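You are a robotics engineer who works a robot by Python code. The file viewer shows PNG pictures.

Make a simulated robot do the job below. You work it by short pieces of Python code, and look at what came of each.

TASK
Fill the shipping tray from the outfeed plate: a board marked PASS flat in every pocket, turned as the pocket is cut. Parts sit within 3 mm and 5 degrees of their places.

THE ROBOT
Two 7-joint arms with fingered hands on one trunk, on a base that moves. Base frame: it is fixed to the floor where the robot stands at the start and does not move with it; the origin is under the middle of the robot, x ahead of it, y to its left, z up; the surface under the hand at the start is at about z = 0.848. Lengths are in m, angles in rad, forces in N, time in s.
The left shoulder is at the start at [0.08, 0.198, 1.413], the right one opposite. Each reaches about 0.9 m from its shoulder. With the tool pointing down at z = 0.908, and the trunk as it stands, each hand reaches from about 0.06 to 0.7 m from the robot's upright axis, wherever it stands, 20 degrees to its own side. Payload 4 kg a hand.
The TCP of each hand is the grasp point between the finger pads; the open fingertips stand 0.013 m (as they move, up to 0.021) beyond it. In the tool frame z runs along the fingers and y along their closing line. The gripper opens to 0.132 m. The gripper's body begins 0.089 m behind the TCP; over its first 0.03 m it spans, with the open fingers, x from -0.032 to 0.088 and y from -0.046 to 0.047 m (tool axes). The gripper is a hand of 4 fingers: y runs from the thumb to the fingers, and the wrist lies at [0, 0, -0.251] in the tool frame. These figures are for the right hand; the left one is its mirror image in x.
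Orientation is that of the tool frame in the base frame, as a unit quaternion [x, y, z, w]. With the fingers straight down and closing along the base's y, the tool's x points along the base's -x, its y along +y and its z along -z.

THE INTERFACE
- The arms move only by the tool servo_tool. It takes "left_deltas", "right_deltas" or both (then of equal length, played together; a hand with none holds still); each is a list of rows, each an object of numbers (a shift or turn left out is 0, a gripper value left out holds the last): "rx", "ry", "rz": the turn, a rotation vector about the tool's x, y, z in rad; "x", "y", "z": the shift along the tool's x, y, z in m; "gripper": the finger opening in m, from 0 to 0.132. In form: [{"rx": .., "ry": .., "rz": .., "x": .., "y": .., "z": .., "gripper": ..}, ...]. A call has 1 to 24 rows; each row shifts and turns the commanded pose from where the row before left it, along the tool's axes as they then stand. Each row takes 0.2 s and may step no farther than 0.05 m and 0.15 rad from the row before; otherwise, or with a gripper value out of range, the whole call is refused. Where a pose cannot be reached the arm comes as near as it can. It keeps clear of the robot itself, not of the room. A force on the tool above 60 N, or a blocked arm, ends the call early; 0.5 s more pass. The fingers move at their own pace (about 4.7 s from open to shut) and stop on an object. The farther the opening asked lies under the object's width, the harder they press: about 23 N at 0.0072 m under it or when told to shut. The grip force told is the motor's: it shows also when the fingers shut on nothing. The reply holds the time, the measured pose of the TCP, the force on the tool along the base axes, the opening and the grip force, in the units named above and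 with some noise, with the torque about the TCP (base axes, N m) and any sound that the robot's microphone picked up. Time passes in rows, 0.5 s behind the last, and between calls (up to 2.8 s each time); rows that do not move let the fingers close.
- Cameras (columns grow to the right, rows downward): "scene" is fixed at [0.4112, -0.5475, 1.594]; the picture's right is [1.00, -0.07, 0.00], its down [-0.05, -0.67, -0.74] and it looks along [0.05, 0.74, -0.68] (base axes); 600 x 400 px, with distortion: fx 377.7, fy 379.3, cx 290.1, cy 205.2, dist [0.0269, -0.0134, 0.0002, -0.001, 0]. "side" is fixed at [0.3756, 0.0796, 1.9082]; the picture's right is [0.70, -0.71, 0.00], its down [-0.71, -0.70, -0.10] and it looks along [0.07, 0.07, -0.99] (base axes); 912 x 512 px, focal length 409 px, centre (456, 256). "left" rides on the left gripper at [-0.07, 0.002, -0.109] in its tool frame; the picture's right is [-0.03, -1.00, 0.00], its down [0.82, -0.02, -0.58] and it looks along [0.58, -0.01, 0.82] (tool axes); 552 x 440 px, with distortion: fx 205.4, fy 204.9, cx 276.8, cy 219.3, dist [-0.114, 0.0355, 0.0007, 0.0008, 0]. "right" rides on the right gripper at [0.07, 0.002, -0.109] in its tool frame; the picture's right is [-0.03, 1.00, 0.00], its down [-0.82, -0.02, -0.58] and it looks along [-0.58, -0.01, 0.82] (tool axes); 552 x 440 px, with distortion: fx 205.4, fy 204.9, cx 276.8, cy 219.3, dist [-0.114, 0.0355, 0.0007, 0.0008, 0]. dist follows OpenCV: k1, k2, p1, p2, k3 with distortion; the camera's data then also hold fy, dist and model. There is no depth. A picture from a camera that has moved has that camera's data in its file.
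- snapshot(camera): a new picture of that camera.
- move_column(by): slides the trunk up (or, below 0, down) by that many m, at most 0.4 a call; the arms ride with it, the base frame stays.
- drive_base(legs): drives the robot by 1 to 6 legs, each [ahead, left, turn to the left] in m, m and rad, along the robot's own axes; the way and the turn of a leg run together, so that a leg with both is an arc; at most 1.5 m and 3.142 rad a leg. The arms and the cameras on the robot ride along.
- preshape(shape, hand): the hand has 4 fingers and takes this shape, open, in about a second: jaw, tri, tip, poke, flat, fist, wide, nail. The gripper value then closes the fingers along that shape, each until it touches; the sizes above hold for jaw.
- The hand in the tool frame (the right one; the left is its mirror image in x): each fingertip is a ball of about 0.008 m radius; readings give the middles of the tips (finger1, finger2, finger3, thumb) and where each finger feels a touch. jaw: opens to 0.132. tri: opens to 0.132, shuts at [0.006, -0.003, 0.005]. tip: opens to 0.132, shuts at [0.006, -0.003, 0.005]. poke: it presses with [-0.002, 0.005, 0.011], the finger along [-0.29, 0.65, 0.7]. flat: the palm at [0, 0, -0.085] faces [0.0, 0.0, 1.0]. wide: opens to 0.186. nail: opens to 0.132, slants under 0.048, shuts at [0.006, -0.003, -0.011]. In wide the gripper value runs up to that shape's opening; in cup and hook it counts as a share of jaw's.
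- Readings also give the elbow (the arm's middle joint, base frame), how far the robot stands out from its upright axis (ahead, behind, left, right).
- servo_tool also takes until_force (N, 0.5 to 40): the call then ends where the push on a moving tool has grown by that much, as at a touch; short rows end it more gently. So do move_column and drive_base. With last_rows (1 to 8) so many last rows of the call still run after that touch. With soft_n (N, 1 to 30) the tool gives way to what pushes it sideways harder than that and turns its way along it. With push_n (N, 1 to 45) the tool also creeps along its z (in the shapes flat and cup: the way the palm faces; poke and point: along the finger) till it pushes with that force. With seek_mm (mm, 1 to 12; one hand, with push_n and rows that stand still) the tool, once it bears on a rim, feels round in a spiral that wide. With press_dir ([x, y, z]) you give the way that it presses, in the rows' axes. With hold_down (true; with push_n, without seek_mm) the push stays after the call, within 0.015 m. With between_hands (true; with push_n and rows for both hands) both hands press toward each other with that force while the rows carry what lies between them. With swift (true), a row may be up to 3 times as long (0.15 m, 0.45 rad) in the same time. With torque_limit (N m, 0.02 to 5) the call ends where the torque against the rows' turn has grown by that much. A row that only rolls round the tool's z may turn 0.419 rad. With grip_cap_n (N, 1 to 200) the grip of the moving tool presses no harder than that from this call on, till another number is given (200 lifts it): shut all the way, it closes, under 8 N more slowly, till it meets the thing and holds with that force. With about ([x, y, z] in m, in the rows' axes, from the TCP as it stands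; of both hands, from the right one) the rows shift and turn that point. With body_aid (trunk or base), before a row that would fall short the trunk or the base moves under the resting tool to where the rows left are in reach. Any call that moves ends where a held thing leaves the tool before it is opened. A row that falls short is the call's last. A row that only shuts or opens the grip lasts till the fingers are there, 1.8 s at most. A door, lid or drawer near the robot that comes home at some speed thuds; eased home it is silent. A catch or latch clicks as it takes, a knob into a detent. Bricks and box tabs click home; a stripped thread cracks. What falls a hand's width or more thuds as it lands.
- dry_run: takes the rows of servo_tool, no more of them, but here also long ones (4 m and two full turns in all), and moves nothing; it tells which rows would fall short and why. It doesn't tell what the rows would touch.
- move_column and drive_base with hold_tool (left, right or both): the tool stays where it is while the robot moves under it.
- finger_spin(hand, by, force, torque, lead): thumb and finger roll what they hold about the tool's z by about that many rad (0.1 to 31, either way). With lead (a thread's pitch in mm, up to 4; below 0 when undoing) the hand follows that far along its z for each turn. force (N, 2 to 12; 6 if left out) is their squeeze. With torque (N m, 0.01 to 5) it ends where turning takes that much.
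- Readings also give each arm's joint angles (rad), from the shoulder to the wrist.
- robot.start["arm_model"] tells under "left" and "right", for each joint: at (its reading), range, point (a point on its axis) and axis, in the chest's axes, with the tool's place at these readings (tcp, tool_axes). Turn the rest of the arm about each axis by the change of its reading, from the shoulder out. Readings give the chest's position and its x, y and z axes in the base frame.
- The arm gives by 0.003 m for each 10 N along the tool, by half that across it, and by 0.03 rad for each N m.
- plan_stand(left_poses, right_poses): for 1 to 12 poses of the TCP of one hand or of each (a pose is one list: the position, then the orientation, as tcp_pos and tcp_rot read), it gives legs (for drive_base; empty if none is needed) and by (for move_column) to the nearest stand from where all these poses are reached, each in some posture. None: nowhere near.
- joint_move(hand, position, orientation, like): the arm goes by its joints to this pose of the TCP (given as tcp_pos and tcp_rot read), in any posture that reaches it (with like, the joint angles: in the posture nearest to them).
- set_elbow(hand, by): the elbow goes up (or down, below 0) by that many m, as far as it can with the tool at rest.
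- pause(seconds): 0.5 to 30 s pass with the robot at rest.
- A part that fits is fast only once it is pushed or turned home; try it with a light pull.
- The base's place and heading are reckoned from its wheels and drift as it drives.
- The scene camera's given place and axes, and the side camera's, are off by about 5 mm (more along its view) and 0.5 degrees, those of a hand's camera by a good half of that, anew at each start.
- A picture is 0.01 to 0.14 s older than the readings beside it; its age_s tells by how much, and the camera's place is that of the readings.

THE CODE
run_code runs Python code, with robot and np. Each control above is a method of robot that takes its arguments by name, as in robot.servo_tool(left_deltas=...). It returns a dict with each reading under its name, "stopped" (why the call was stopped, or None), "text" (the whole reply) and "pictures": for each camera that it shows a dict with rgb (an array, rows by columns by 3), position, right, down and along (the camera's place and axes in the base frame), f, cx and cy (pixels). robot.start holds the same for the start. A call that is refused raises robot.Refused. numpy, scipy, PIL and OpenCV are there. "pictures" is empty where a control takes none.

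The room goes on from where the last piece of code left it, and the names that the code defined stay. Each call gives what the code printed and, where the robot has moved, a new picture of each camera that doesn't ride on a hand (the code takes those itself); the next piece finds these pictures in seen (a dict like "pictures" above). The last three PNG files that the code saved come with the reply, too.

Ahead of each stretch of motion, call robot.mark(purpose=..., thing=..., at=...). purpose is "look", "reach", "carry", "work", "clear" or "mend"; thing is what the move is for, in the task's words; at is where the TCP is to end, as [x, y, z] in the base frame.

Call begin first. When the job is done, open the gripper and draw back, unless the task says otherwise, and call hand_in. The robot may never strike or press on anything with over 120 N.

Request:
begin()

```text
The code runs in /workdir/runs/start0.
time_s: 0.0
left_tcp_pos: [0.3866, 0.2458, 0.9871]
left_tcp_rot: [-0.001, 1.0, 0.0, 0.0]
left_wrist_force: [-1.0, 0.2, -0.2]
left_ft_torque: [-0.02, -0.01, 0.01]
left_width: 0.132
left_grip_force: 0.0
left_shape: jaw
left_fingertips: [[-0.0175, 0.0739, 0.0054], [0.0178, 0.0741, 0.0053], [0.0177, -0.0743, 0.005], [-0.0189, -0.075, 0.0052]]
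left_joint angles: [0.155, -0.689, 1.255, 1.381, 1.009, -2.532, 2.426]
left_elbow: [0.092, 0.1999, 1.1633]
right_tcp_pos: [0.3735, -0.1048, 0.9869]
right_tcp_rot: [-0.001, 1.0, 0.0, 0.0]
right_wrist_force: [0.3, 0.2, 0.4]
right_ft_torque: [0.02, 0.03, -0.01]
right_width: 0.1321
right_grip_force: 0.0
right_shape: jaw
right_fingertips: [[0.0176, 0.0741, 0.0048], [-0.0178, 0.0741, 0.0056], [-0.0185, -0.074, 0.0053], [0.0183, -0.0742, 0.0046]]
right_joint angles: [-0.305, -0.565, 1.03, 1.562, 1.96, 2.737, 0.696]
right_elbow: [0.0976, -0.1951, 1.1388]
trunk travel left (down, up): [-0.822, 0.018]
robot x, y, heading: [0.0079, -0.0, 0.002]
stands out: [0.483, 0.275, 0.329, 0.293]
chest position: [0.0012, 0.0002, 1.4137]
chest axes: [[1.0, 0.0, -0.0011], [0.0, 1.0, -0.0002], [0.0011, 0.0002, 1.0]]
at 0 s; pictures: scene, side
```

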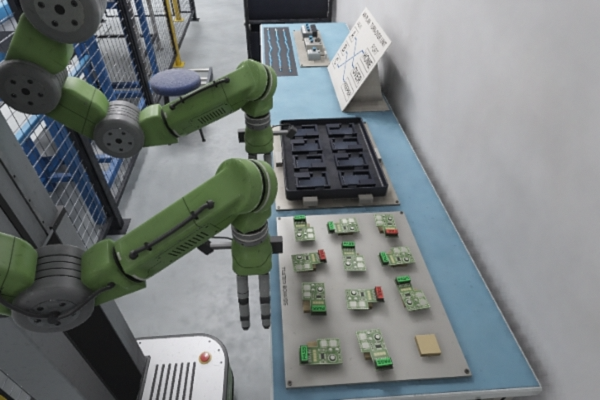

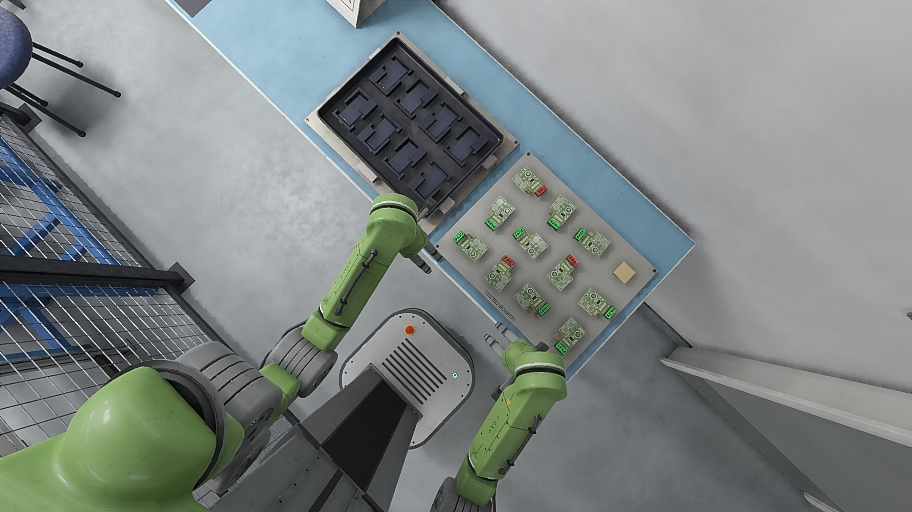

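```python
import numpy as np, cv2
from PIL import Image
print(robot.start.keys())
print(robot.start["text"])
P={}
for c in ["scene","side","left","right"]:
    r=robot.snapshot(camera=c)
    P[c]=r["pictures"][c]
    print(c,{k:v for k,v in P[c].items() if k!='rgb'}, P[c]['rgb'].shape)
def save(name,rgb,box=None,s=1):
    im=Image.fromarray(np.asarray(rgb).astype(np.uint8))
    if box: im=im.crop(box)
    im=im.resize((int(im.width*s),int(im.height*s)),Image.LANCZOS)
    im.save(name)
save("a.png",P['side']['rgb'],(420,140,680,380),4.5)
save("b.png",P['side']['rgb'],(295,20,535,240),5)
save("c.png",P['scene']['rgb'],(260,100,490,400),4)
```

```text
dict_keys(['stopped', 'text', 'time_s', 'left_tcp_pos', 'left_tcp_rot', 'left_wrist_force', 'left_ft_torque', 'left_width', 'left_grip_force', 'left_shape', 'left_fingertips', 'left_joint angles', 'left_elbow', 'right_tcp_pos', 'right_tcp_rot', 'right_wrist_force', 'right_ft_torque', 'right_width', 'right_grip_force', 'right_shape', 'right_fingertips', 'right_joint angles', 'right_elbow', 'trunk travel left (down, up)', 'robot x, y, heading', 'stands out', 'chest position', 'chest axes', 'pictures', 'arm_model'])
time_s: 0.0
left_tcp_pos: [0.3866, 0.2458, 0.9871]
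left_tcp_rot: [-0.001, 1.0, 0.0, 0.0]
left_wrist_force: [-1.0, 0.2, -0.2]
left_ft_torque: [-0.02, -0.01, 0.01]
left_width: 0.132
left_grip_force: 0.0
left_shape: jaw
left_fingertips: [[-0.0175, 0.0739, 0.0054], [0.0178, 0.0741, 0.0053], [0.0177, -0.0743, 0.005], [-0.0189, -0.075, 0.0052]]
left_joint angles: [0.155, -0.689, 1.255, 1.381, 1.009, -2.532, 2.426]
left_elbow: [0.092, 0.1999, 1.1633]
right_tcp_pos: [0.3735, -0.1048, 0.9869]
right_tcp_rot: [-0.001, 1.0, 0.0, 0.0]
right_wrist_force: [0.3, 0.2, 0.4]
right_ft_torque: [0.02, 0.03, -0.01]
right_width: 0.1321
right_grip_force: 0.0
right_shape: jaw
right_fingertips: [[0.0176, 0.0741, 0.0048], [-0.0178, 0.0741, 0.0056], [-0.0185, -0.074, 0.0053], [0.0183, -0.0742, 0.0046]]
right_joint angles: [-0.305, -0.565, 1.03, 1.562, 1.96, 2.737, 0.696]
right_elbow: [0.0976, -0.1951, 1.1388]
trunk travel left (down, up): [-0.822, 0.018]
robot x, y, heading: [0.0079, -0.0, 0.002]
stands out: [0.483, 0.275, 0.329, 0.293]
chest position: [0.0012, 0.0002, 1.4137]
chest axes: [[1.0, 0.0, -0.0011], [0.0, 1.0, -0.0002], [0.0011, 0.0002, 1.0]]
scene {'position': array([ 0.4112, -0.5475,  1.594 ]), 'right': array([ 0.9976, -0.0688,  0.    ]), 'down': array([-0.0465, -0.674 , -0.7373]), 'along': array([ 0.0507,  0.7355, -0.6756]), 'f': 377.7, 'cx': 290.1, 'cy': 205.2, 'fy': 379.3, 'dist': array([ 0.0269, -0.0134,  0.0002, -0.001 ,  0.    ]), 'model': 'radial', 'age_s': 0.045} (400, 600, 3)
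side {'position': array([0.3756, 0.0796, 1.9082]), 'right': array([ 0.7011, -0.7131,  0.    ]), 'down': array([-0.7092, -0.6974, -0.1033]), 'along': array([ 0.0737,  0.0724, -0.9946]), 'f': 409.0, 'cx': 456.0, 'cy': 256.0, 'age_s': 0.032} (512, 912, 3)
left {'position': array([0.4578, 0.2473, 1.094 ]), 'right': array([ 2.520e-02, -9.997e-01, -7.000e-04]), 'down': array([-0.8157, -0.021 ,  0.5781]), 'along': array([-0.5779, -0.0139, -0.8159]), 'f': 205.4, 'cx': 276.8, 'cy': 219.3, 'fy': 204.9, 'dist': array([-0.114 ,  0.0355,  0.0007,  0.0008,  0.    ]), 'model': 'radial', 'age_s': 0.023} (440, 552, 3)
right {'position': array([ 0.3043, -0.1036,  1.0938]), 'right': array([0.0255, 0.9997, 0.    ]), 'down': array([ 0.8169, -0.0209,  0.5764]), 'along': array([ 0.5762, -0.0148, -0.8172]), 'f': 205.4, 'cx': 276.8, 'cy': 219.3, 'fy': 204.9, 'dist': array([-0.114 ,  0.0355,  0.0007,  0.0008,  0.    ]), 'model': 'radial', 'age_s': 0.049} (440, 552, 3)
at 0 s; pictures: a.png, b.png, c.png
```

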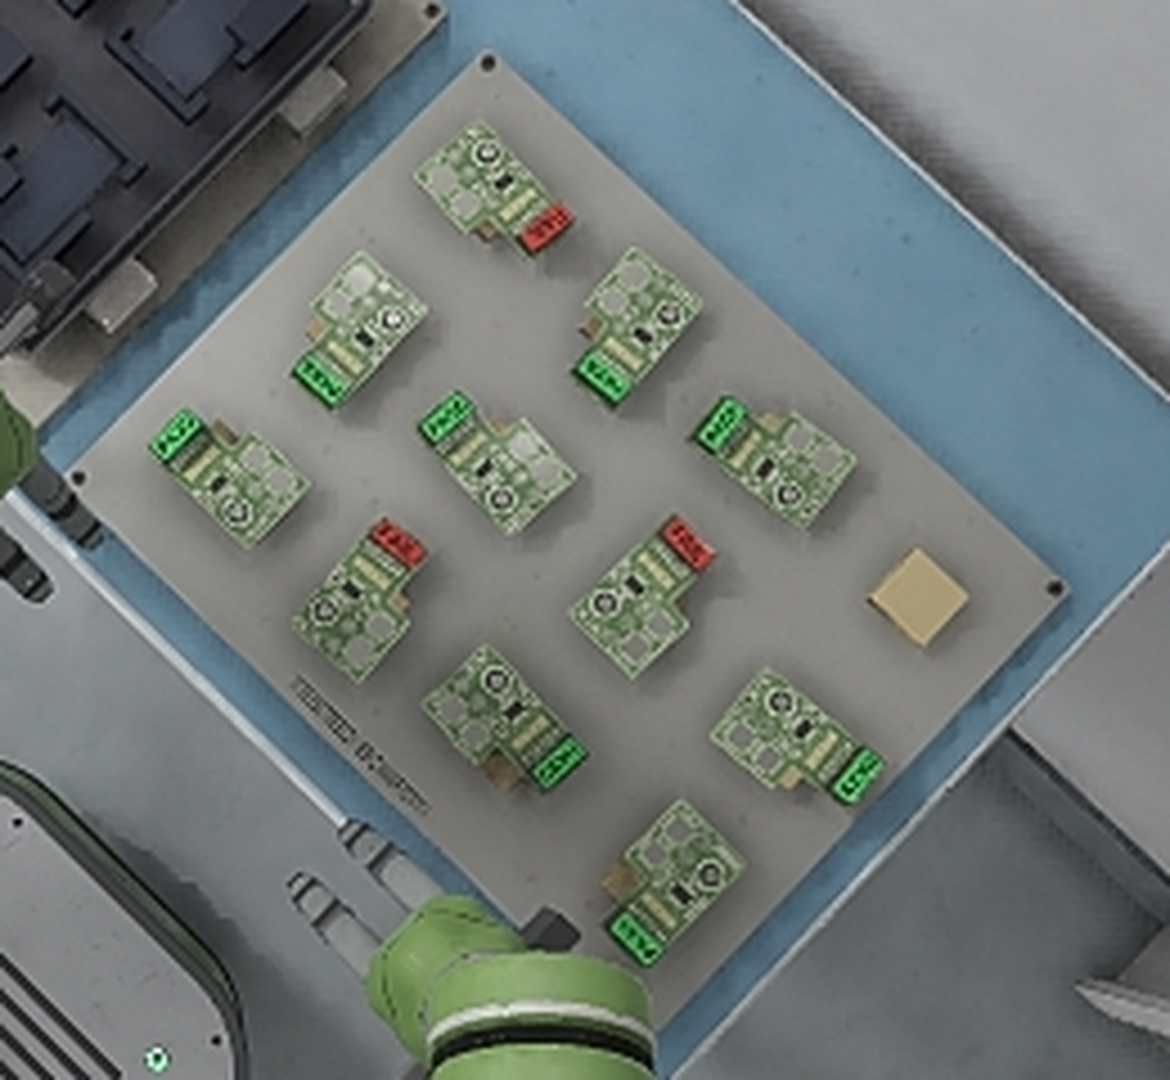

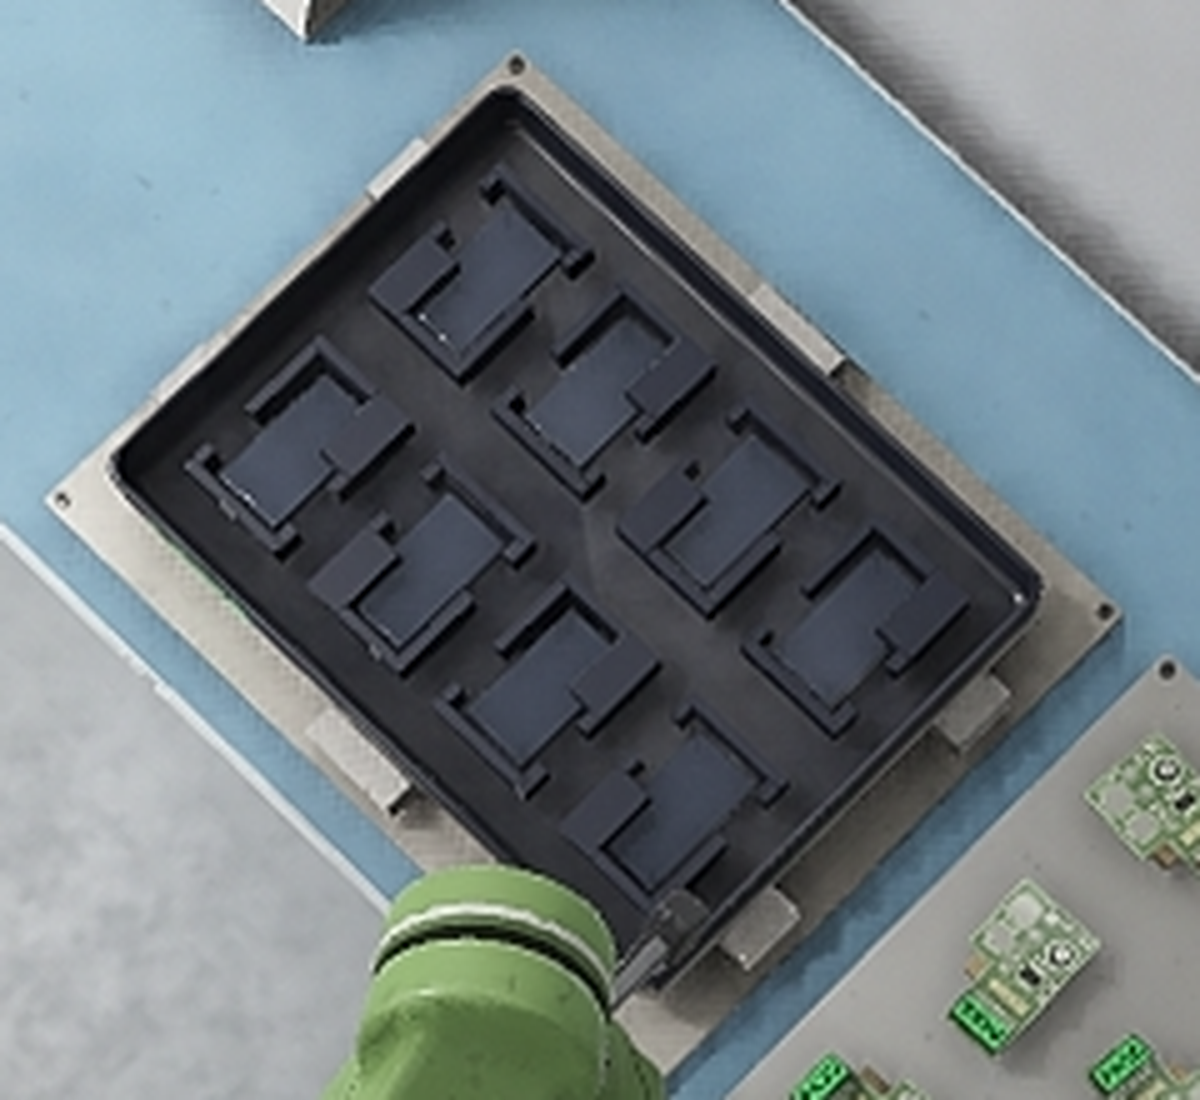

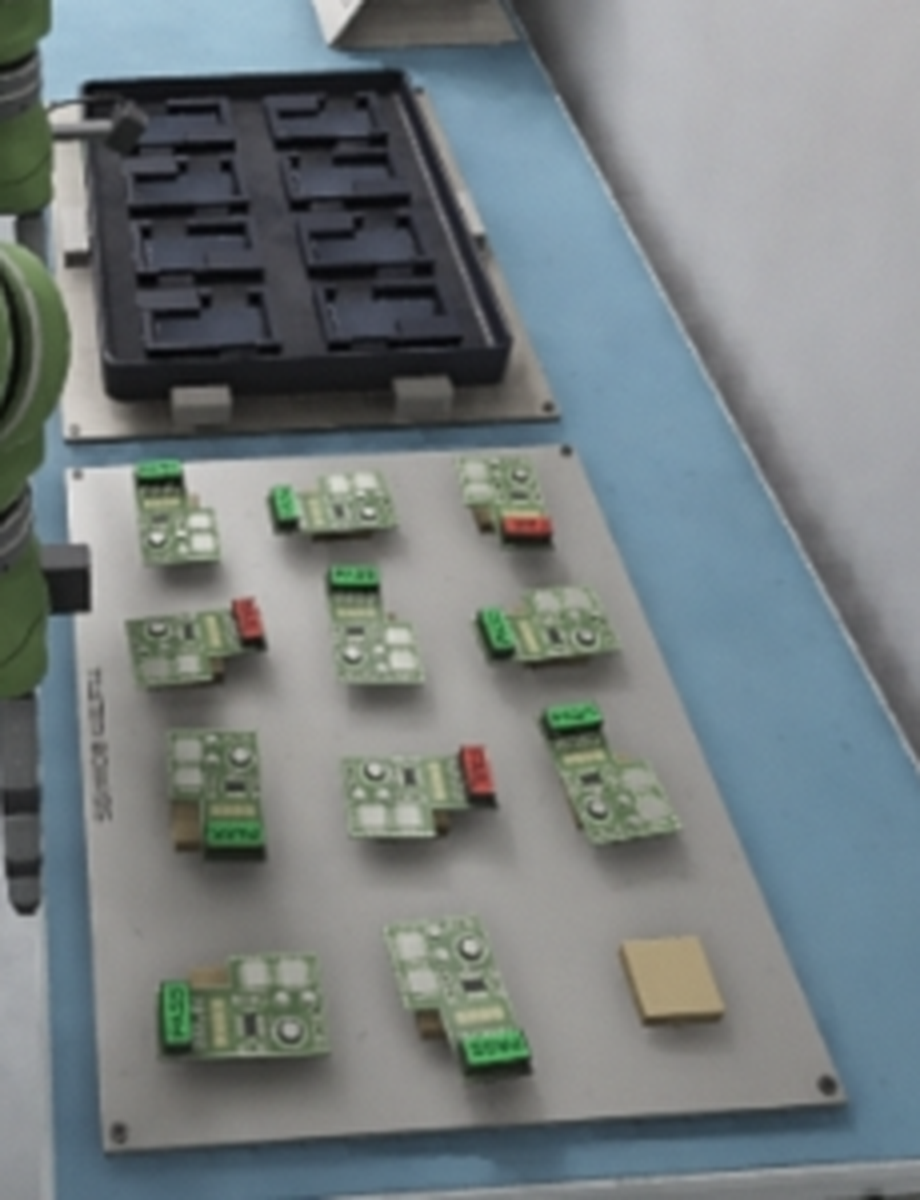

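```python
save("a.png",P['left']['rgb'],None,2)
save("b.png",P['right']['rgb'],None,2)
save("c.png",P['scene']['rgb'],(260,0,420,130),6)
print(robot.start['arm_model'])
```

```text
{'left': {'at': [0.15464, -0.69028, 1.25472, 1.38073, 1.0088, -2.5323, 2.42513], 'range': [[-1.8675, 1.8675], [-1.15192, 2.16421], [-0.45379, 1.65806], [0.03491, 2.56563], [-2.86234, 2.86234], [-2.86234, 2.86234], [-3.00197, 3.00197]], 'point': [[0.0783, 0.1972, 0.1003], [0.0784, 0.1972, 0.0003], [-0.0271, 0.1808, -0.1293], [0.0919, 0.1993, -0.2518], [0.1947, 0.2153, -0.2495], [0.3855, 0.245, -0.1734], [0.3856, 0.2451, -0.2434]], 'axis': [[-0.0011, -0.0002, 1.0], [0.1539, -0.9881, -0.0001], [0.1539, -0.9881, -0.0001], [0.1539, -0.9881, -0.0001], [-0.9192, -0.1432, -0.3667], [-0.6543, -0.569, 0.4982], [-0.0021, -0.0011, 1.0]], 'slides': [False, False, False, False, False, False, False], 'tcp': [0.386, 0.2453, -0.4248], 'tool_axes': [[-1.0, 0.0003, -0.002], [0.0004, 1.0, 0.0011], [0.0021, 0.0011, -1.0]]}, 'right': {'at': [-0.30543, -0.56584, 1.03009, 1.56137, 1.9607, 2.73633, 0.69551], 'range': [[-1.8675, 1.8675], [-1.15192, 2.16421], [-0.45379, 1.65806], [0.03491, 2.56563], [-2.86234, 2.86234], [-2.86234, 2.86234], [-3.00197, 3.00197]], 'point': [[0.0783, -0.1979, 0.1002], [0.0784, -0.1979, 0.0002], [-0.0073, -0.2249, -0.1417], [0.0953, -0.1926, -0.2756], [0.1941, -0.1614, -0.2649], [0.3717, -0.1054, -0.1736], [0.3718, -0.1053, -0.2436]], 'axis': [[0.0011, 0.0002, -1.0], [0.3008, -0.9537, 0.0001], [0.3008, -0.9537, 0.0001], [0.3008, -0.9537, 0.0001], [0.8562, 0.2701, 0.4403], [0.6656, 0.555, -0.4989], [0.0015, 0.0006, -1.0]], 'slides': [False, False, False, False, False, False, False], 'tcp': [0.3721, -0.1052, -0.4249], 'tool_axes': [[-1.0, 0.0002, -0.0015], [0.0002, 1.0, 0.0006], [0.0015, 0.0006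, -1.0]]}}
at 0 s; pictures: a.png, b.png, c.png
```

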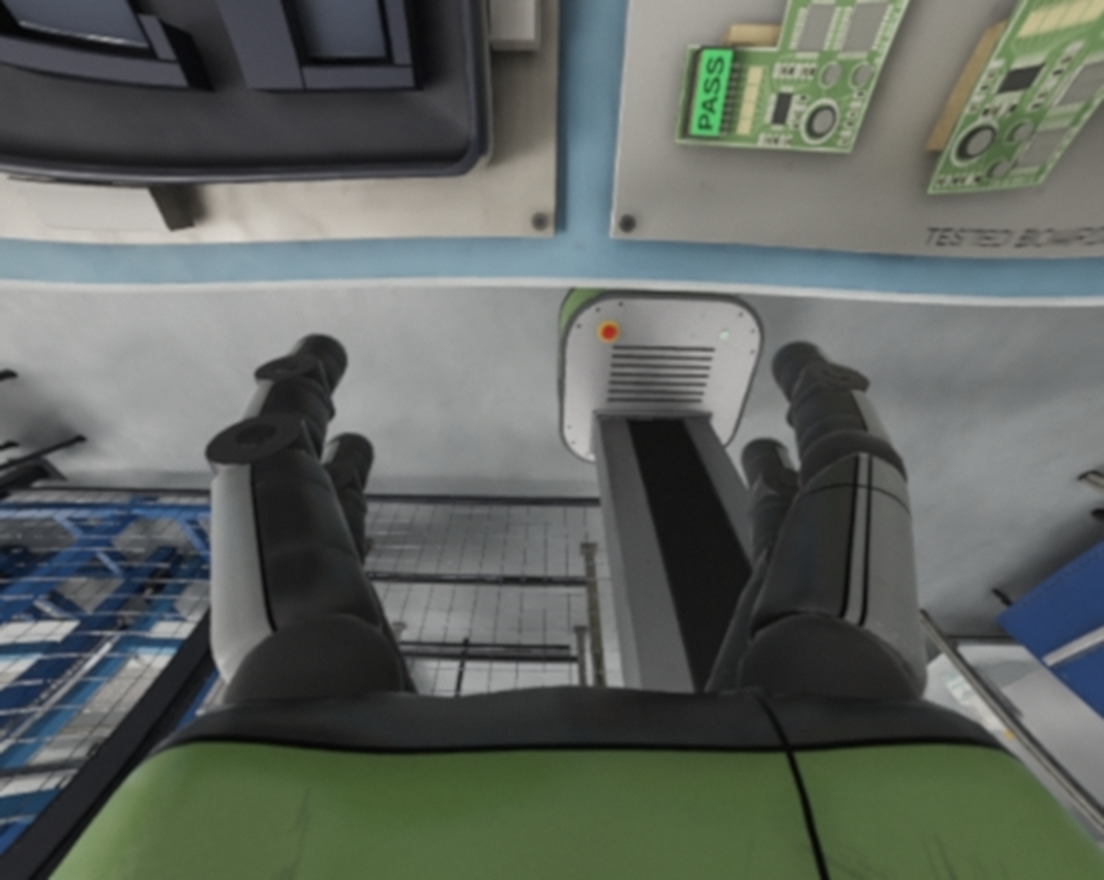

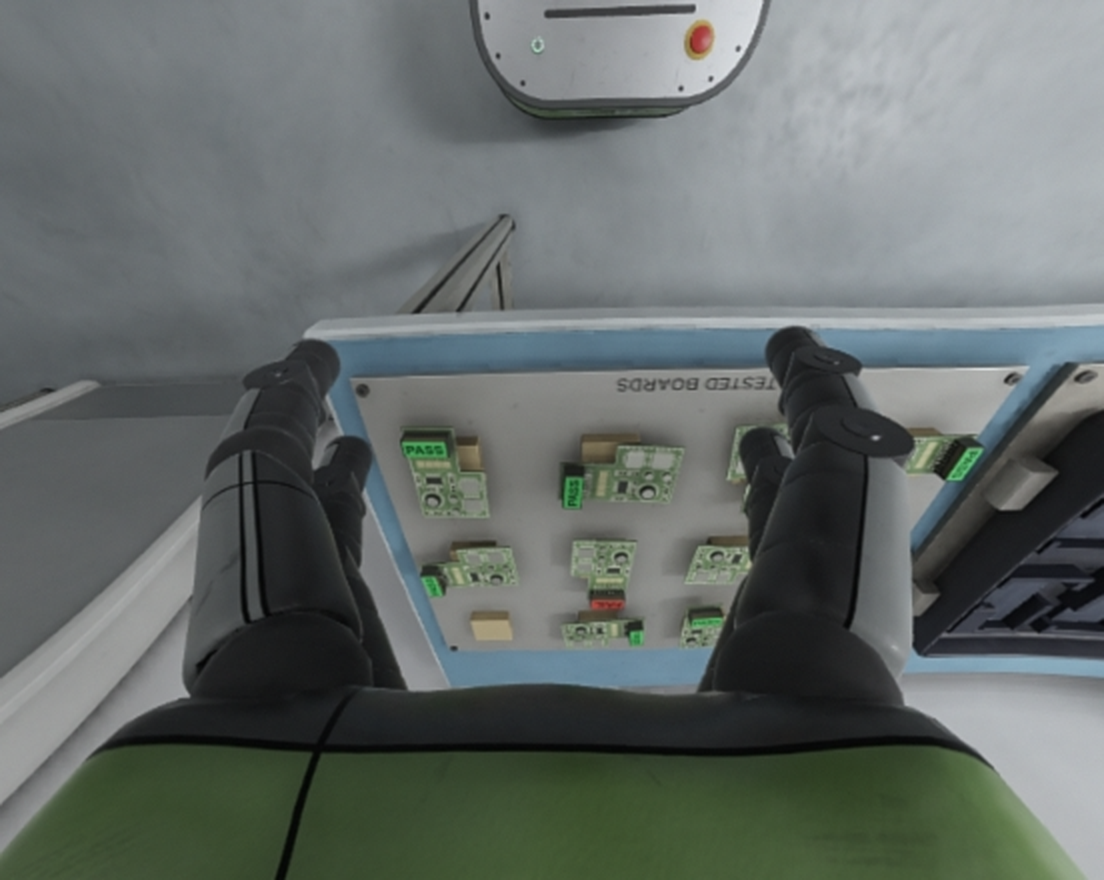

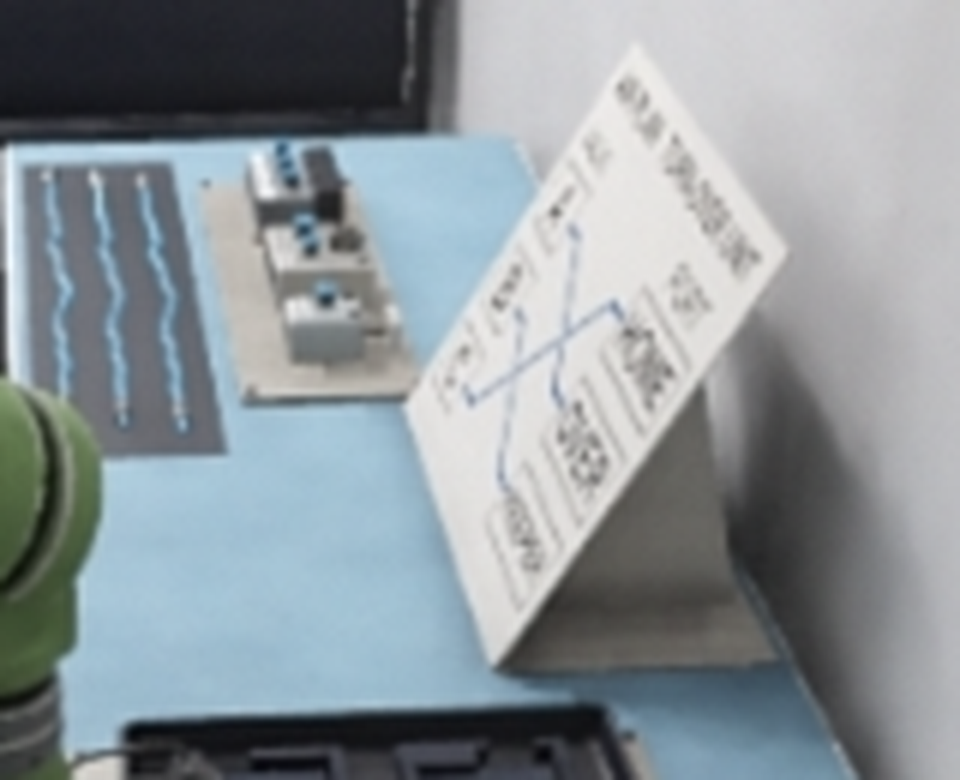

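```python
from scipy.spatial.transform import Rotation as Rot
from scipy.optimize import least_squares
def snap(c,n=1):
    ps=[robot.snapshot(camera=c)["pictures"][c] for _ in range(n)]
    p=dict(ps[-1]); p['rgb']=np.mean([q['rgb'].astype(np.float32) for q in ps],0)
    for k in ['position','right','down','along']:
        p[k]=np.mean([q[k] for q in ps],0)
    p['name']=c
    return p
def KD(p):
    K=np.array([[p['f'],0,p['cx']],[0,p.get('fy',p['f']),p['cy']],[0,0,1.]])
    D=np.array(p.get('dist',np.zeros(5)),float)
    return K,D
def RM(p):
    R=np.array([p['right'],p['down'],p['along']],float)
    u,s,vt=np.linalg.svd(R); return u@vt
def proj(p,X):
    X=np.asarray(X,float); sh=X.shape[:-1]
    Xc=(X.reshape(-1,3)-p['position'])@RM(p).T
    K,D=KD(p)
    x=Xc[:,0]/Xc[:,2]; y=Xc[:,1]/Xc[:,2]; r2=x*x+y*y
    k=1+D[0]*r2+D[1]*r2*r2+D[4]*r2**3
    xd=x*k+2*D[2]*x*y+D[3]*(r2+2*x*x); yd=y*k+D[2]*(r2+2*y*y)+2*D[3]*x*y
    uv=np.stack([K[0,0]*xd+K[0,2],K[1,1]*yd+K[1,2]],1)
    uv[Xc[:,2]<0.01]=-1e4
    return uv.reshape(sh+(2,))
def ray(p,uv):
    K,D=KD(p)
    n=cv2.undistortPointsIter(np.asarray(uv,float).reshape(-1,1,2),K,D,None,None,(cv2.TERM_CRITERIA_COUNT|cv2.TERM_CRITERIA_EPS,100,1e-9)).reshape(-1,2)
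    d=np.c_[n,np.ones(len(n))]@RM(p)
    return d/np.linalg.norm(d,axis=1,keepdims=True)
def bp(p,uv,z):
    d=ray(p,uv); t=(z-p['position'][2])/d[:,2]
    return p['position']+d*t[:,None]
def tri(obs):
    A=np.zeros((3,3));b=np.zeros(3)
    for p,uv in obs:
        d=ray(p,uv)[0]; M=np.eye(3)-np.outer(d,d); A+=M; b+=M@p['position']
    X=np.linalg.solve(A,b)
    return X,[np.round(proj(p,X)-uv,1) for p,uv in obs]
def ortho(p,x0,x1,y0,y1,z,res=0.0005):
    # image: right = -y, up = +x
    ys=np.arange(y1,y0,-res); xs=np.arange(x1,x0,-res)
    Y,X=np.meshgrid(ys,xs)
    uv=proj(p,np.stack([X,Y,np.full_like(X,z)],-1)).astype(np.float32)
    return np.clip(cv2.remap(p['rgb'].astype(np.float32),uv[...,0],uv[...,1],cv2.INTER_CUBIC),0,255)
def grid(im,x0,x1,y0,y1,res,step=0.05):
    im=np.ascontiguousarray(im.astype(np.uint8))
    for x in np.arange(np.ceil(x0/step)*step,x1,step):
        v=int(round((x1-x)/res)); cv2.line(im,(0,v),(12,v),(255,255,0),1); cv2.putText(im,"%.2f"%x,(14,v+4),0,0.45,(255,255,0),1)
        for y in np.arange(np.ceil(y0/step)*step,y1,step):
            u=int(round((y1-y)/res)); cv2.drawMarker(im,(u,v),(255,255,0),cv2.MARKER_CROSS,6,1)
    for y in np.arange(np.ceil(y0/step)*step,y1,step):
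        u=int(round((y1-y)/res)); cv2.line(im,(u,0),(u,12),(255,255,0),1); cv2.putText(im,"%.2f"%y,(u-15,26),0,0.45,(255,255,0),1)
    return im
S0={c:snap(c,8) for c in ['scene','side','left','right']}
np.set_printoptions(precision=4,suppress=True)
def cs(uv,o,s): return np.array(o)+(np.array(uv)+0.5)/s-0.5
pts={'pl_farleft':((488,62),(566,451)),'pl_nearleft':((79,478),(78,474)),'pl_farright':((1055,588),(827,1085)),
'pad1':((917,548),(697,937)),'pad2':((969,597),(722,1014)),'pad3':((921,647),(644,1019)),'pad4':((869,597),(622,940))}
for k,(a,b) in pts.items():
    print(k,tri([(S0['side'],cs(a,(420,140),4.5)),(S0['scene'],cs(b,(260,100),4))]))
print(tri([(S0['left'],cs((627,222),(0,0),2)),(S0['right'],cs((1012,379),(0,0),2))]))
print(tri([(S0['scene'],cs((119,1132),(260,100),4)),(S0['right'],cs((363,390),(0,0),2))]))
b=(0.38,0.80,-0.22,0.26)
save('a.png',grid(ortho(S0['side'],*b,0.875,0.0004),*b,0.0004))
save('b.png',grid(ortho(S0['scene'],*b,0.875,0.0004),*b,0.0004))
b=(0.38,0.80,0.22,0.70)
save('c.png',grid(255*(ortho(S0['side'],*b,0.875,0.0004)/255)**0.6,*b,0.0004))
```

```text
pl_farleft (array([0.784 , 0.213 , 0.8482]), [array([-0.6,  0.5]), array([ 0.7, -0.1])])
pl_nearleft (array([0.4355, 0.2101, 0.8514]), [array([-0.8,  0.8]), array([ 1. , -0.1])])
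pl_farright (array([ 0.7867, -0.2368,  0.843 ]), [array([-1.1,  0.7]), array([ 1.7, -0.2])])
pad1 (array([ 0.7444, -0.1617,  0.8546]), [array([-0.9,  0.6]), array([ 1.3, -0.2])])
pad2 (array([ 0.7443, -0.2023,  0.8523]), [array([-1.2,  0.8]), array([ 1.8, -0.2])])
pad3 (array([ 0.704 , -0.2021,  0.8518]), [array([-1.1,  0.8]), array([ 1.7, -0.2])])
pad4 (array([ 0.7042, -0.161 ,  0.8549]), [array([-0.8,  0.6]), array([ 1.2, -0.2])])
(array([0.4295, 0.2094, 0.8577]), [array([-1.1,  2.1]), array([-1.7,  1.4])])
(array([ 0.4315, -0.2387,  0.8492]), [array([ 0.2, -0.1]), array([-0.1, -0.2])])
at 0 s; pictures: a.png, b.png, c.png
```

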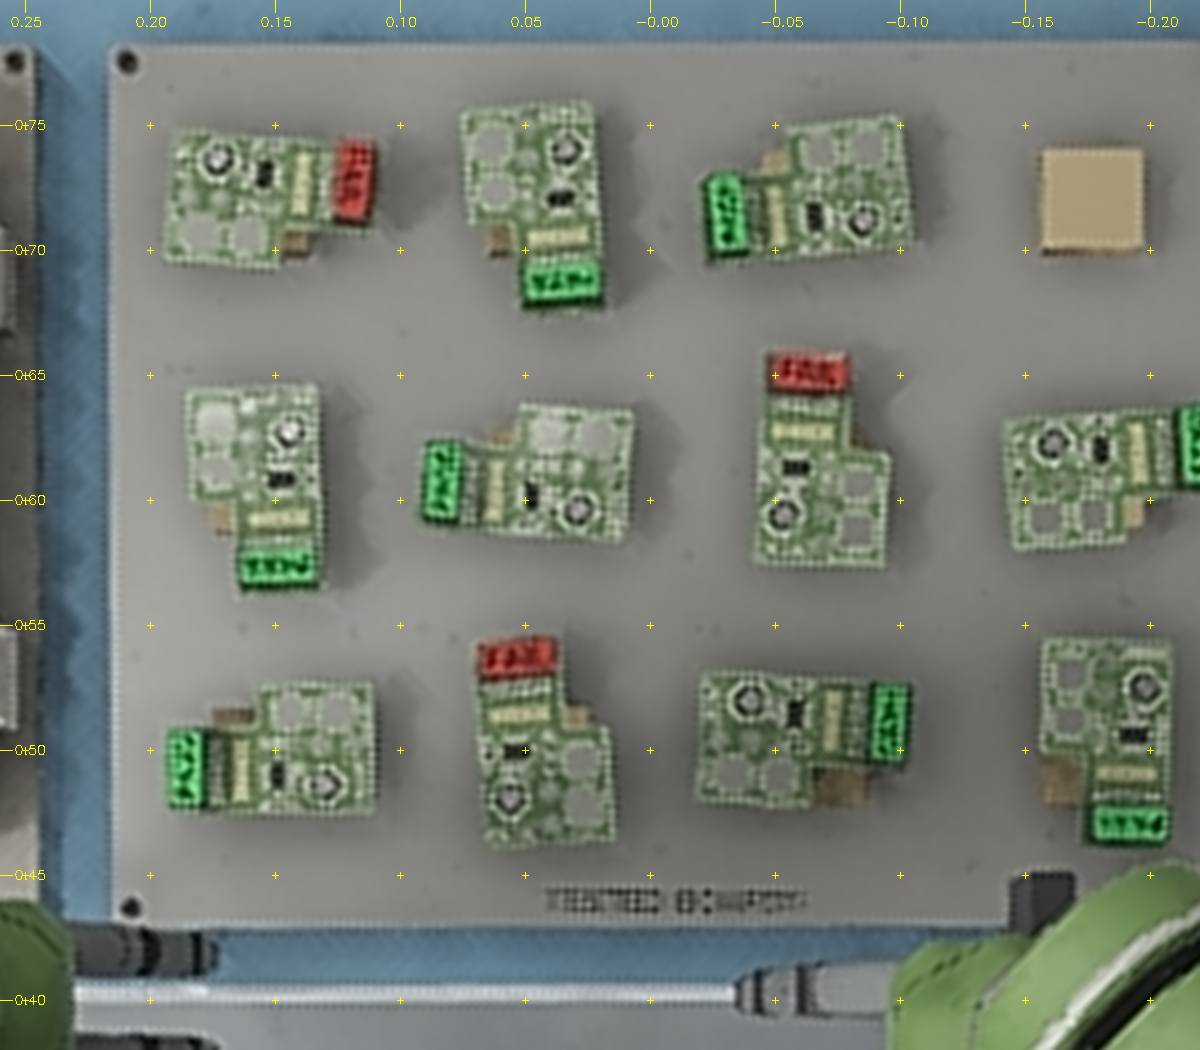

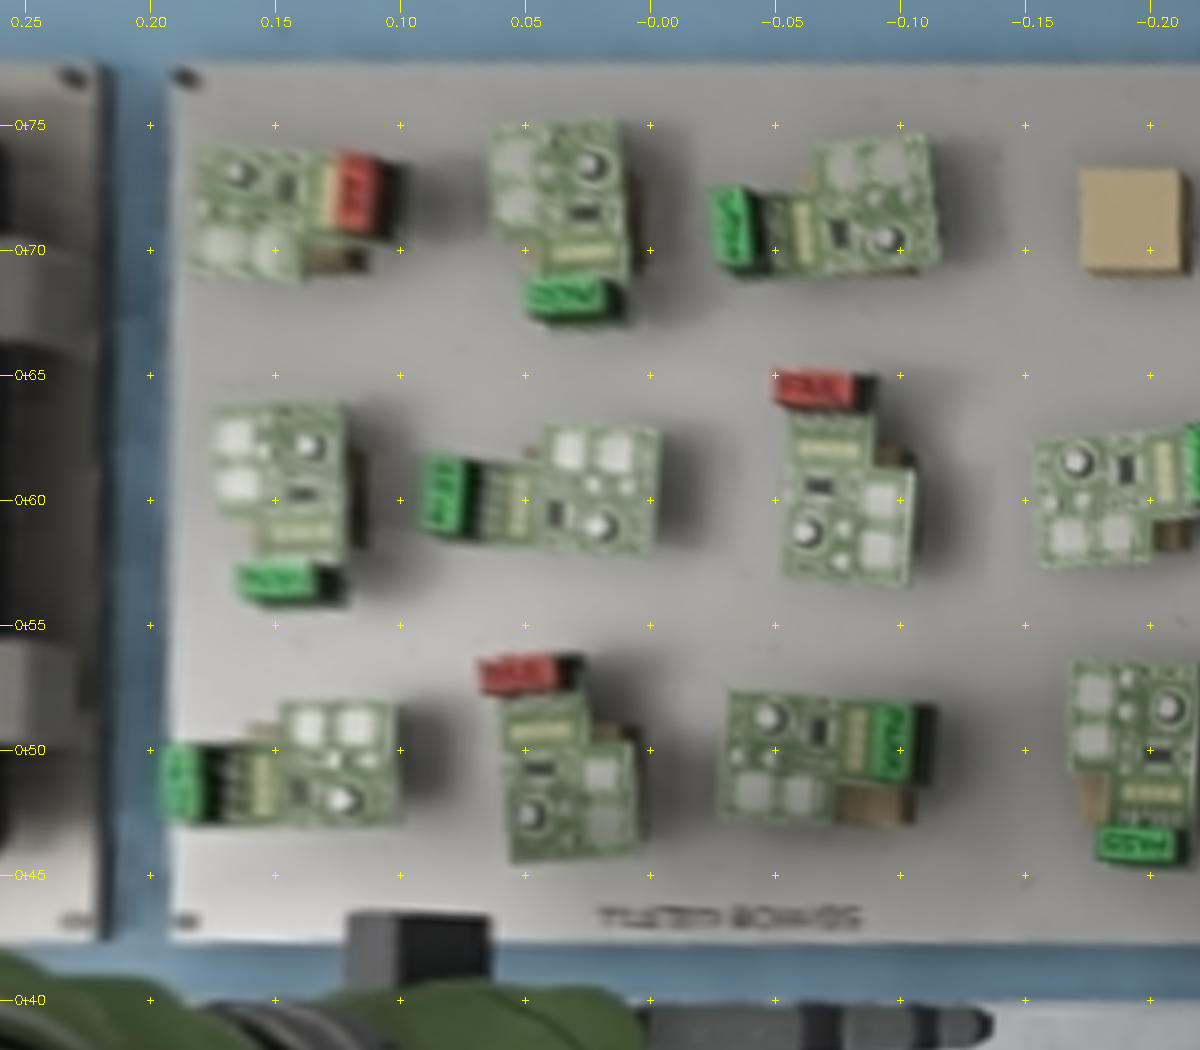

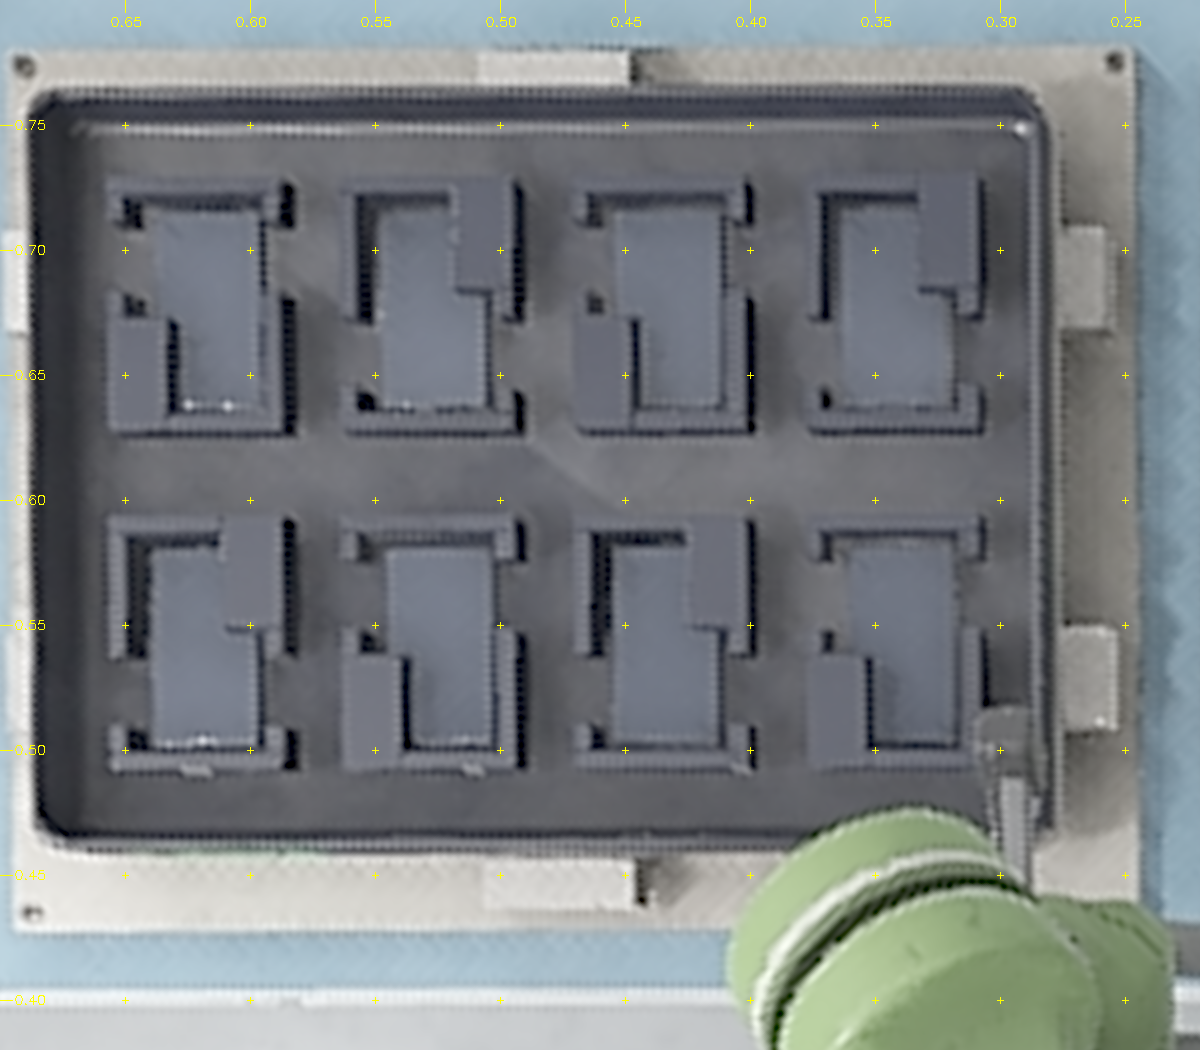

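```python
def gam(im,g=0.6): return 255*(np.clip(im,0,255)/255)**g
save('a.png',S0['left']['rgb'],(320,0,552,130),5)
save('b.png',gam(S0['left']['rgb']),(0,0,290,130),4)
save('c.png',S0['right']['rgb'],(170,180,400,340),5)
```

```text
at 0 s; pictures: a.png, b.png, c.png
```

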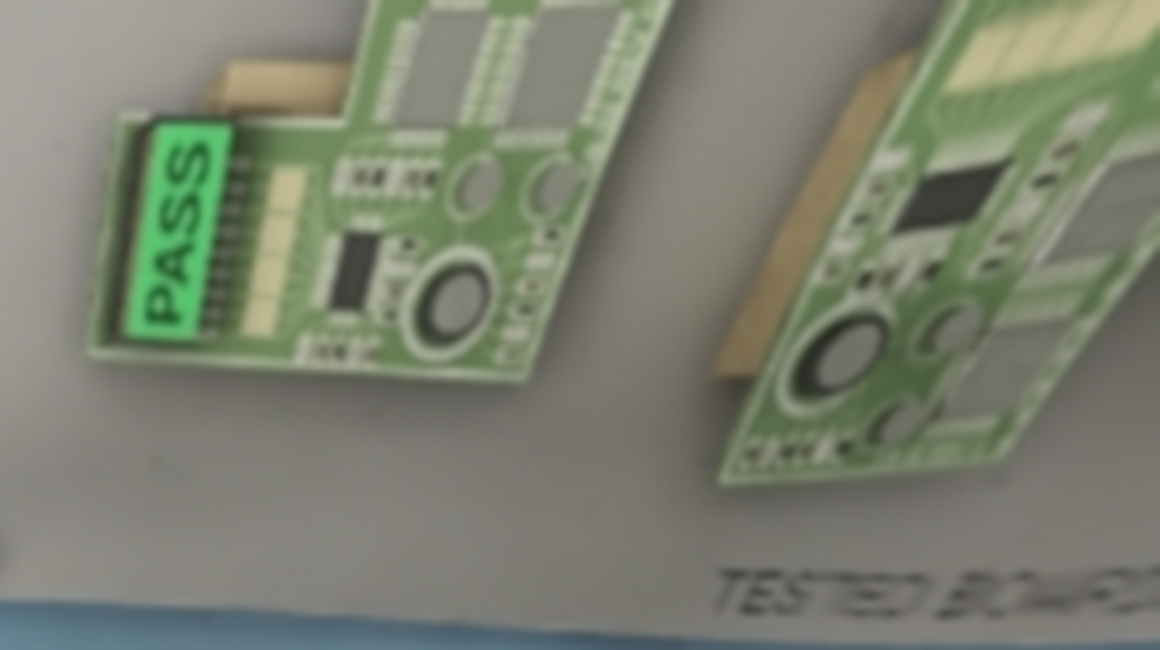

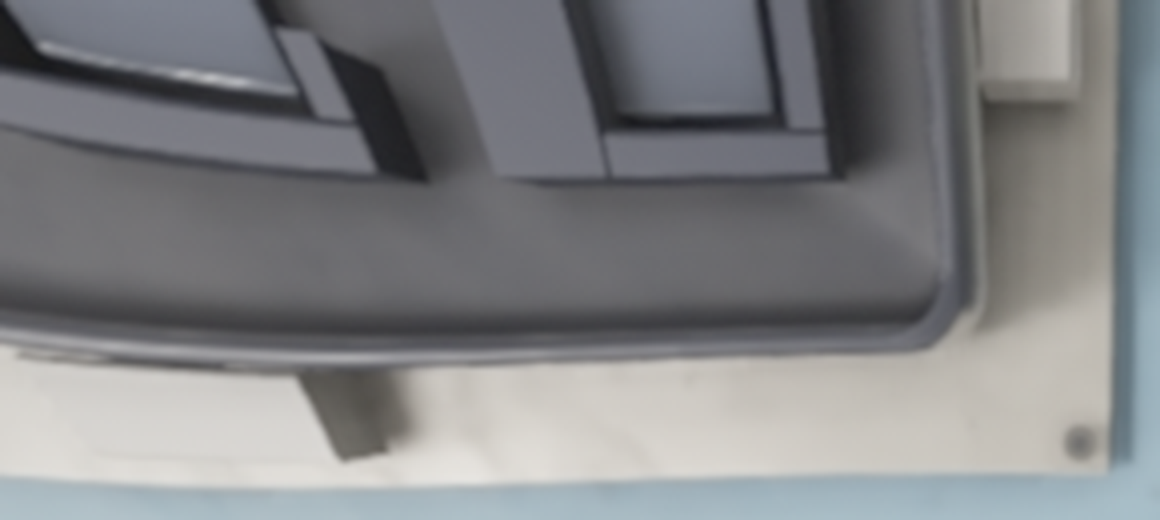

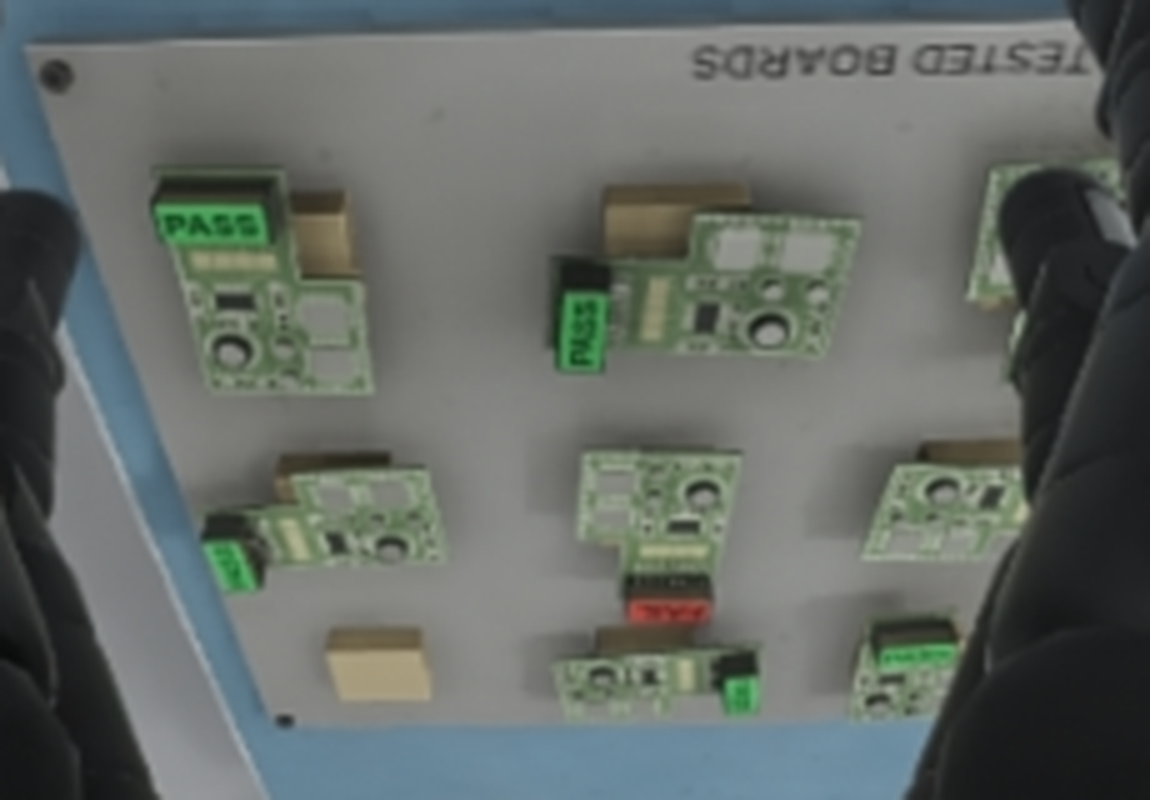

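```python
def o2px(p,uv,b=(0.38,0.80,-0.22,0.26),z=0.875,res=0.0004):
    return proj(p,np.array([b[1]-uv[1]*res,b[3]-uv[0]*res,z]))
sd=lambda uv:('side',o2px(S0['side'],uv)); sc=lambda uv:('scene',o2px(S0['scene'],uv))
sdt=lambda uv:('side',o2px(S0['side'],uv,(0.38,0.80,0.22,0.70)))
lf=lambda uv:('left',cs(uv,(320,0),5)); lf2=lambda uv:('left',cs(uv,(0,0),2)); lf4=lambda uv:('left',cs(uv,(0,0),4))
rt=lambda uv:('right',cs(uv,(170,180),5)); rt2=lambda uv:('right',cs(uv,(0,0),2))
sd0=lambda uv:('side',cs(uv,(420,140),4.5)); sc0=lambda uv:('scene',cs(uv,(260,100),4))
OB={
'p_fl':[sd((127,61)),sc((185,78))],
'p_nl':[sd((131,908)),sc((186,921)),lf2((627,222)),rt2((1012,379))],
'p_fr':[sd0((1055,588)),sc0((827,1085)),rt((285,720))],
'p_nr':[sc0((119,1132)),rt((57,75))],
'q_fr':[sd((14,61)),sc((73,77))],
'q_nr':[sc((77,921)),lf4((1080,442)),rt2((1086,376))],
'b1a':[sd((375,815)),sc((402,825)),lf((529,383))],
'b1b':[sd((375,682)),sc((401,702))],
'b1c':[sd((259,683)),sc((281,702))],
'bf1a':[sd((486,849)),sc((511,863)),lf((720,485)),rt((990,165))],
'bf1b':[sd((617,839)),sc((641,854)),lf((1003,459))],
'b7a':[sd((1173,640)),rt((211,393)),sc0((330,1054))],
'b7b':[sd((1043,638)),sc((1071,660)),rt((374,394))],
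'b7c':[sd((1040,754)),sc((1068,775)),rt((361,281))],
'b6a':[sd((702,670)),sc((728,691)),rt((826,358))],
'b6b':[sd((695,802)),sc((719,818)),rt((862,218))],
'b6c':[sd((811,808)),sc((833,824)),rt((694,214))],
'bf2a':[sd((754,564)),sc((782,578)),rt((742,453))],
'bf2b':[sd((886,568)),sc((910,585)),rt((583,452))],
'b8a':[sd((1003,418)),sc((1034,440)),rt((447,562))],
'b8b':[sd((1013,551)),sc((1041,569)),rt((431,466))],
'b2a':[sd((318,383)),sc((345,403))],
'b5b':[sd((902,114)),sc((925,133))],
'd1':[sd((1042,149)),sc((1080,169)),rt((431,698))],
'd2':[sd((1144,149)),sc((1182,169)),rt((336,698))],
'd3':[sd((1144,248)),sc((1182,269)),rt((327,649))],
'd4':[sd((1042,248)),sc((1080,269)),rt((426,649))],
'w1':[sdt((807,767)),lf4((497,177))],
'w2':[sdt((747,769)),lf4((380,174)),sc0((263,272))],
'w3':[lf4((828,174)),sc0((279,343))],
'w4':[sdt((977,174)),sc0((462,337))],
'w5':[sdt((977,430)),sc0((326,341))],
'w6':[sdt((108,177)),sc0((374,92))],
}
def adj(p,d):
    q=dict(p); R=Rot.from_rotvec(d[3:6]).as_matrix()@RM(p).T
    q['position']=p['position']+d[:3]; q['right'],q['down'],q['along']=R.T; return q
cams=['side','scene','left','right']; keys=list(OB)
X0=np.array([tri([(S0[c],uv) for c,uv in OB[k]])[0] for k in keys])
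grp='pqbdw'
def res(v):
    C={c:adj(S0[c],v[6*i:6*i+6]) for i,c in enumerate(cams)}
    zs=v[24:29]; X=v[29:].reshape(-1,2); r=[]
    for k,x in zip(keys,X):
        for c,uv in OB[k]: r+=list((proj(C[c],np.r_[x,zs[grp.index(k[0])]])-uv)/0.4)
    for i,c in enumerate(cams):
        s=1 if i<2 else 0.55
        r+=list(v[6*i:6*i+3]/(0.004*s))+list(v[6*i+3:6*i+6]/(0.007*s))
    return np.array(r)
sol=least_squares(res,np.r_[np.zeros(24),[.85,.85,.865,.86,.87],X0[:,:2].ravel()],loss='soft_l1')
v=sol.x; print(v[:24].reshape(4,6)); print(dict(zip(grp,v[24:29]))); print(np.std(sol.fun))
for k,x in zip(keys,v[29:].reshape(-1,2)): print(k,x)
CAL={c:v[6*i:6*i+6].copy() for i,c in enumerate(cams)}
C0={c:adj(S0[c],CAL[c]) for c in cams}
b=(0.44,0.78,0.27,0.70)
save('a.png',grid(gam(ortho(C0['side'],*b,v[28],0.00035)),*b,0.00035))
save('b.png',grid(gam(ortho(C0['scene'],*b,v[28],0.00035)),*b,0.00035))
b=(0.45,0.55,0.08,0.50)
save('c.png',grid(gam(ortho(C0['left'],*b,v[28],0.0003)),*b,0.0003))
```

```text
[[-0.0017 -0.0014  0.0029 -0.0011  0.0064  0.0001]
 [ 0.0035  0.0046  0.0004 -0.001   0.0022  0.0061]
 [-0.0008 -0.0003 -0.     -0.0001  0.002  -0.0035]
 [ 0.0005 -0.0002 -0.0009 -0.0068 -0.0066 -0.0011]]
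{'p': np.float64(0.8558538715143718), 'q': np.float64(0.856100592443076), 'b': np.float64(0.8711079402717651), 'd': np.float64(0.8652733337762216), 'w': np.float64(0.8879847407042514)}
10.416511901795195
p_fl [0.7747 0.2094]
p_nl [0.4298 0.208 ]
p_fr [ 0.7765 -0.2366]
p_nr [ 0.4308 -0.2377]
q_fr [0.7747 0.2553]
q_nr [0.429  0.2543]
b1a [0.4676 0.1074]
b1b [0.5188 0.1074]
b1c [0.5184 0.1547]
bf1a [0.4532 0.0614]
bf1b [0.4574 0.01  ]
b7a [ 0.536  -0.2136]
b7b [ 0.5368 -0.1617]
b7c [ 0.4907 -0.1601]
b6a [ 0.5241 -0.0238]
b6b [ 0.4718 -0.0212]
b6c [ 0.4695 -0.0672]
bf2a [ 0.5676 -0.0451]
bf2b [ 0.5656 -0.0972]
b8a [ 0.6251 -0.1461]
b8b [ 0.5724 -0.1486]
b2a [0.6388 0.1304]
b5b [ 0.7474 -0.1032]
d1 [ 0.7358 -0.162 ]
d2 [ 0.736  -0.2034]
d3 [ 0.6958 -0.2029]
d4 [ 0.6956 -0.1615]
w1 [0.4832 0.3721]
w2 [0.483  0.3955]
w3 [0.4836 0.3043]
w4 [0.7176 0.3034]
w5 [0.6167 0.3037]
w6 [0.7164 0.6472]
at 0 s; pictures: a.png, b.png, c.png
```

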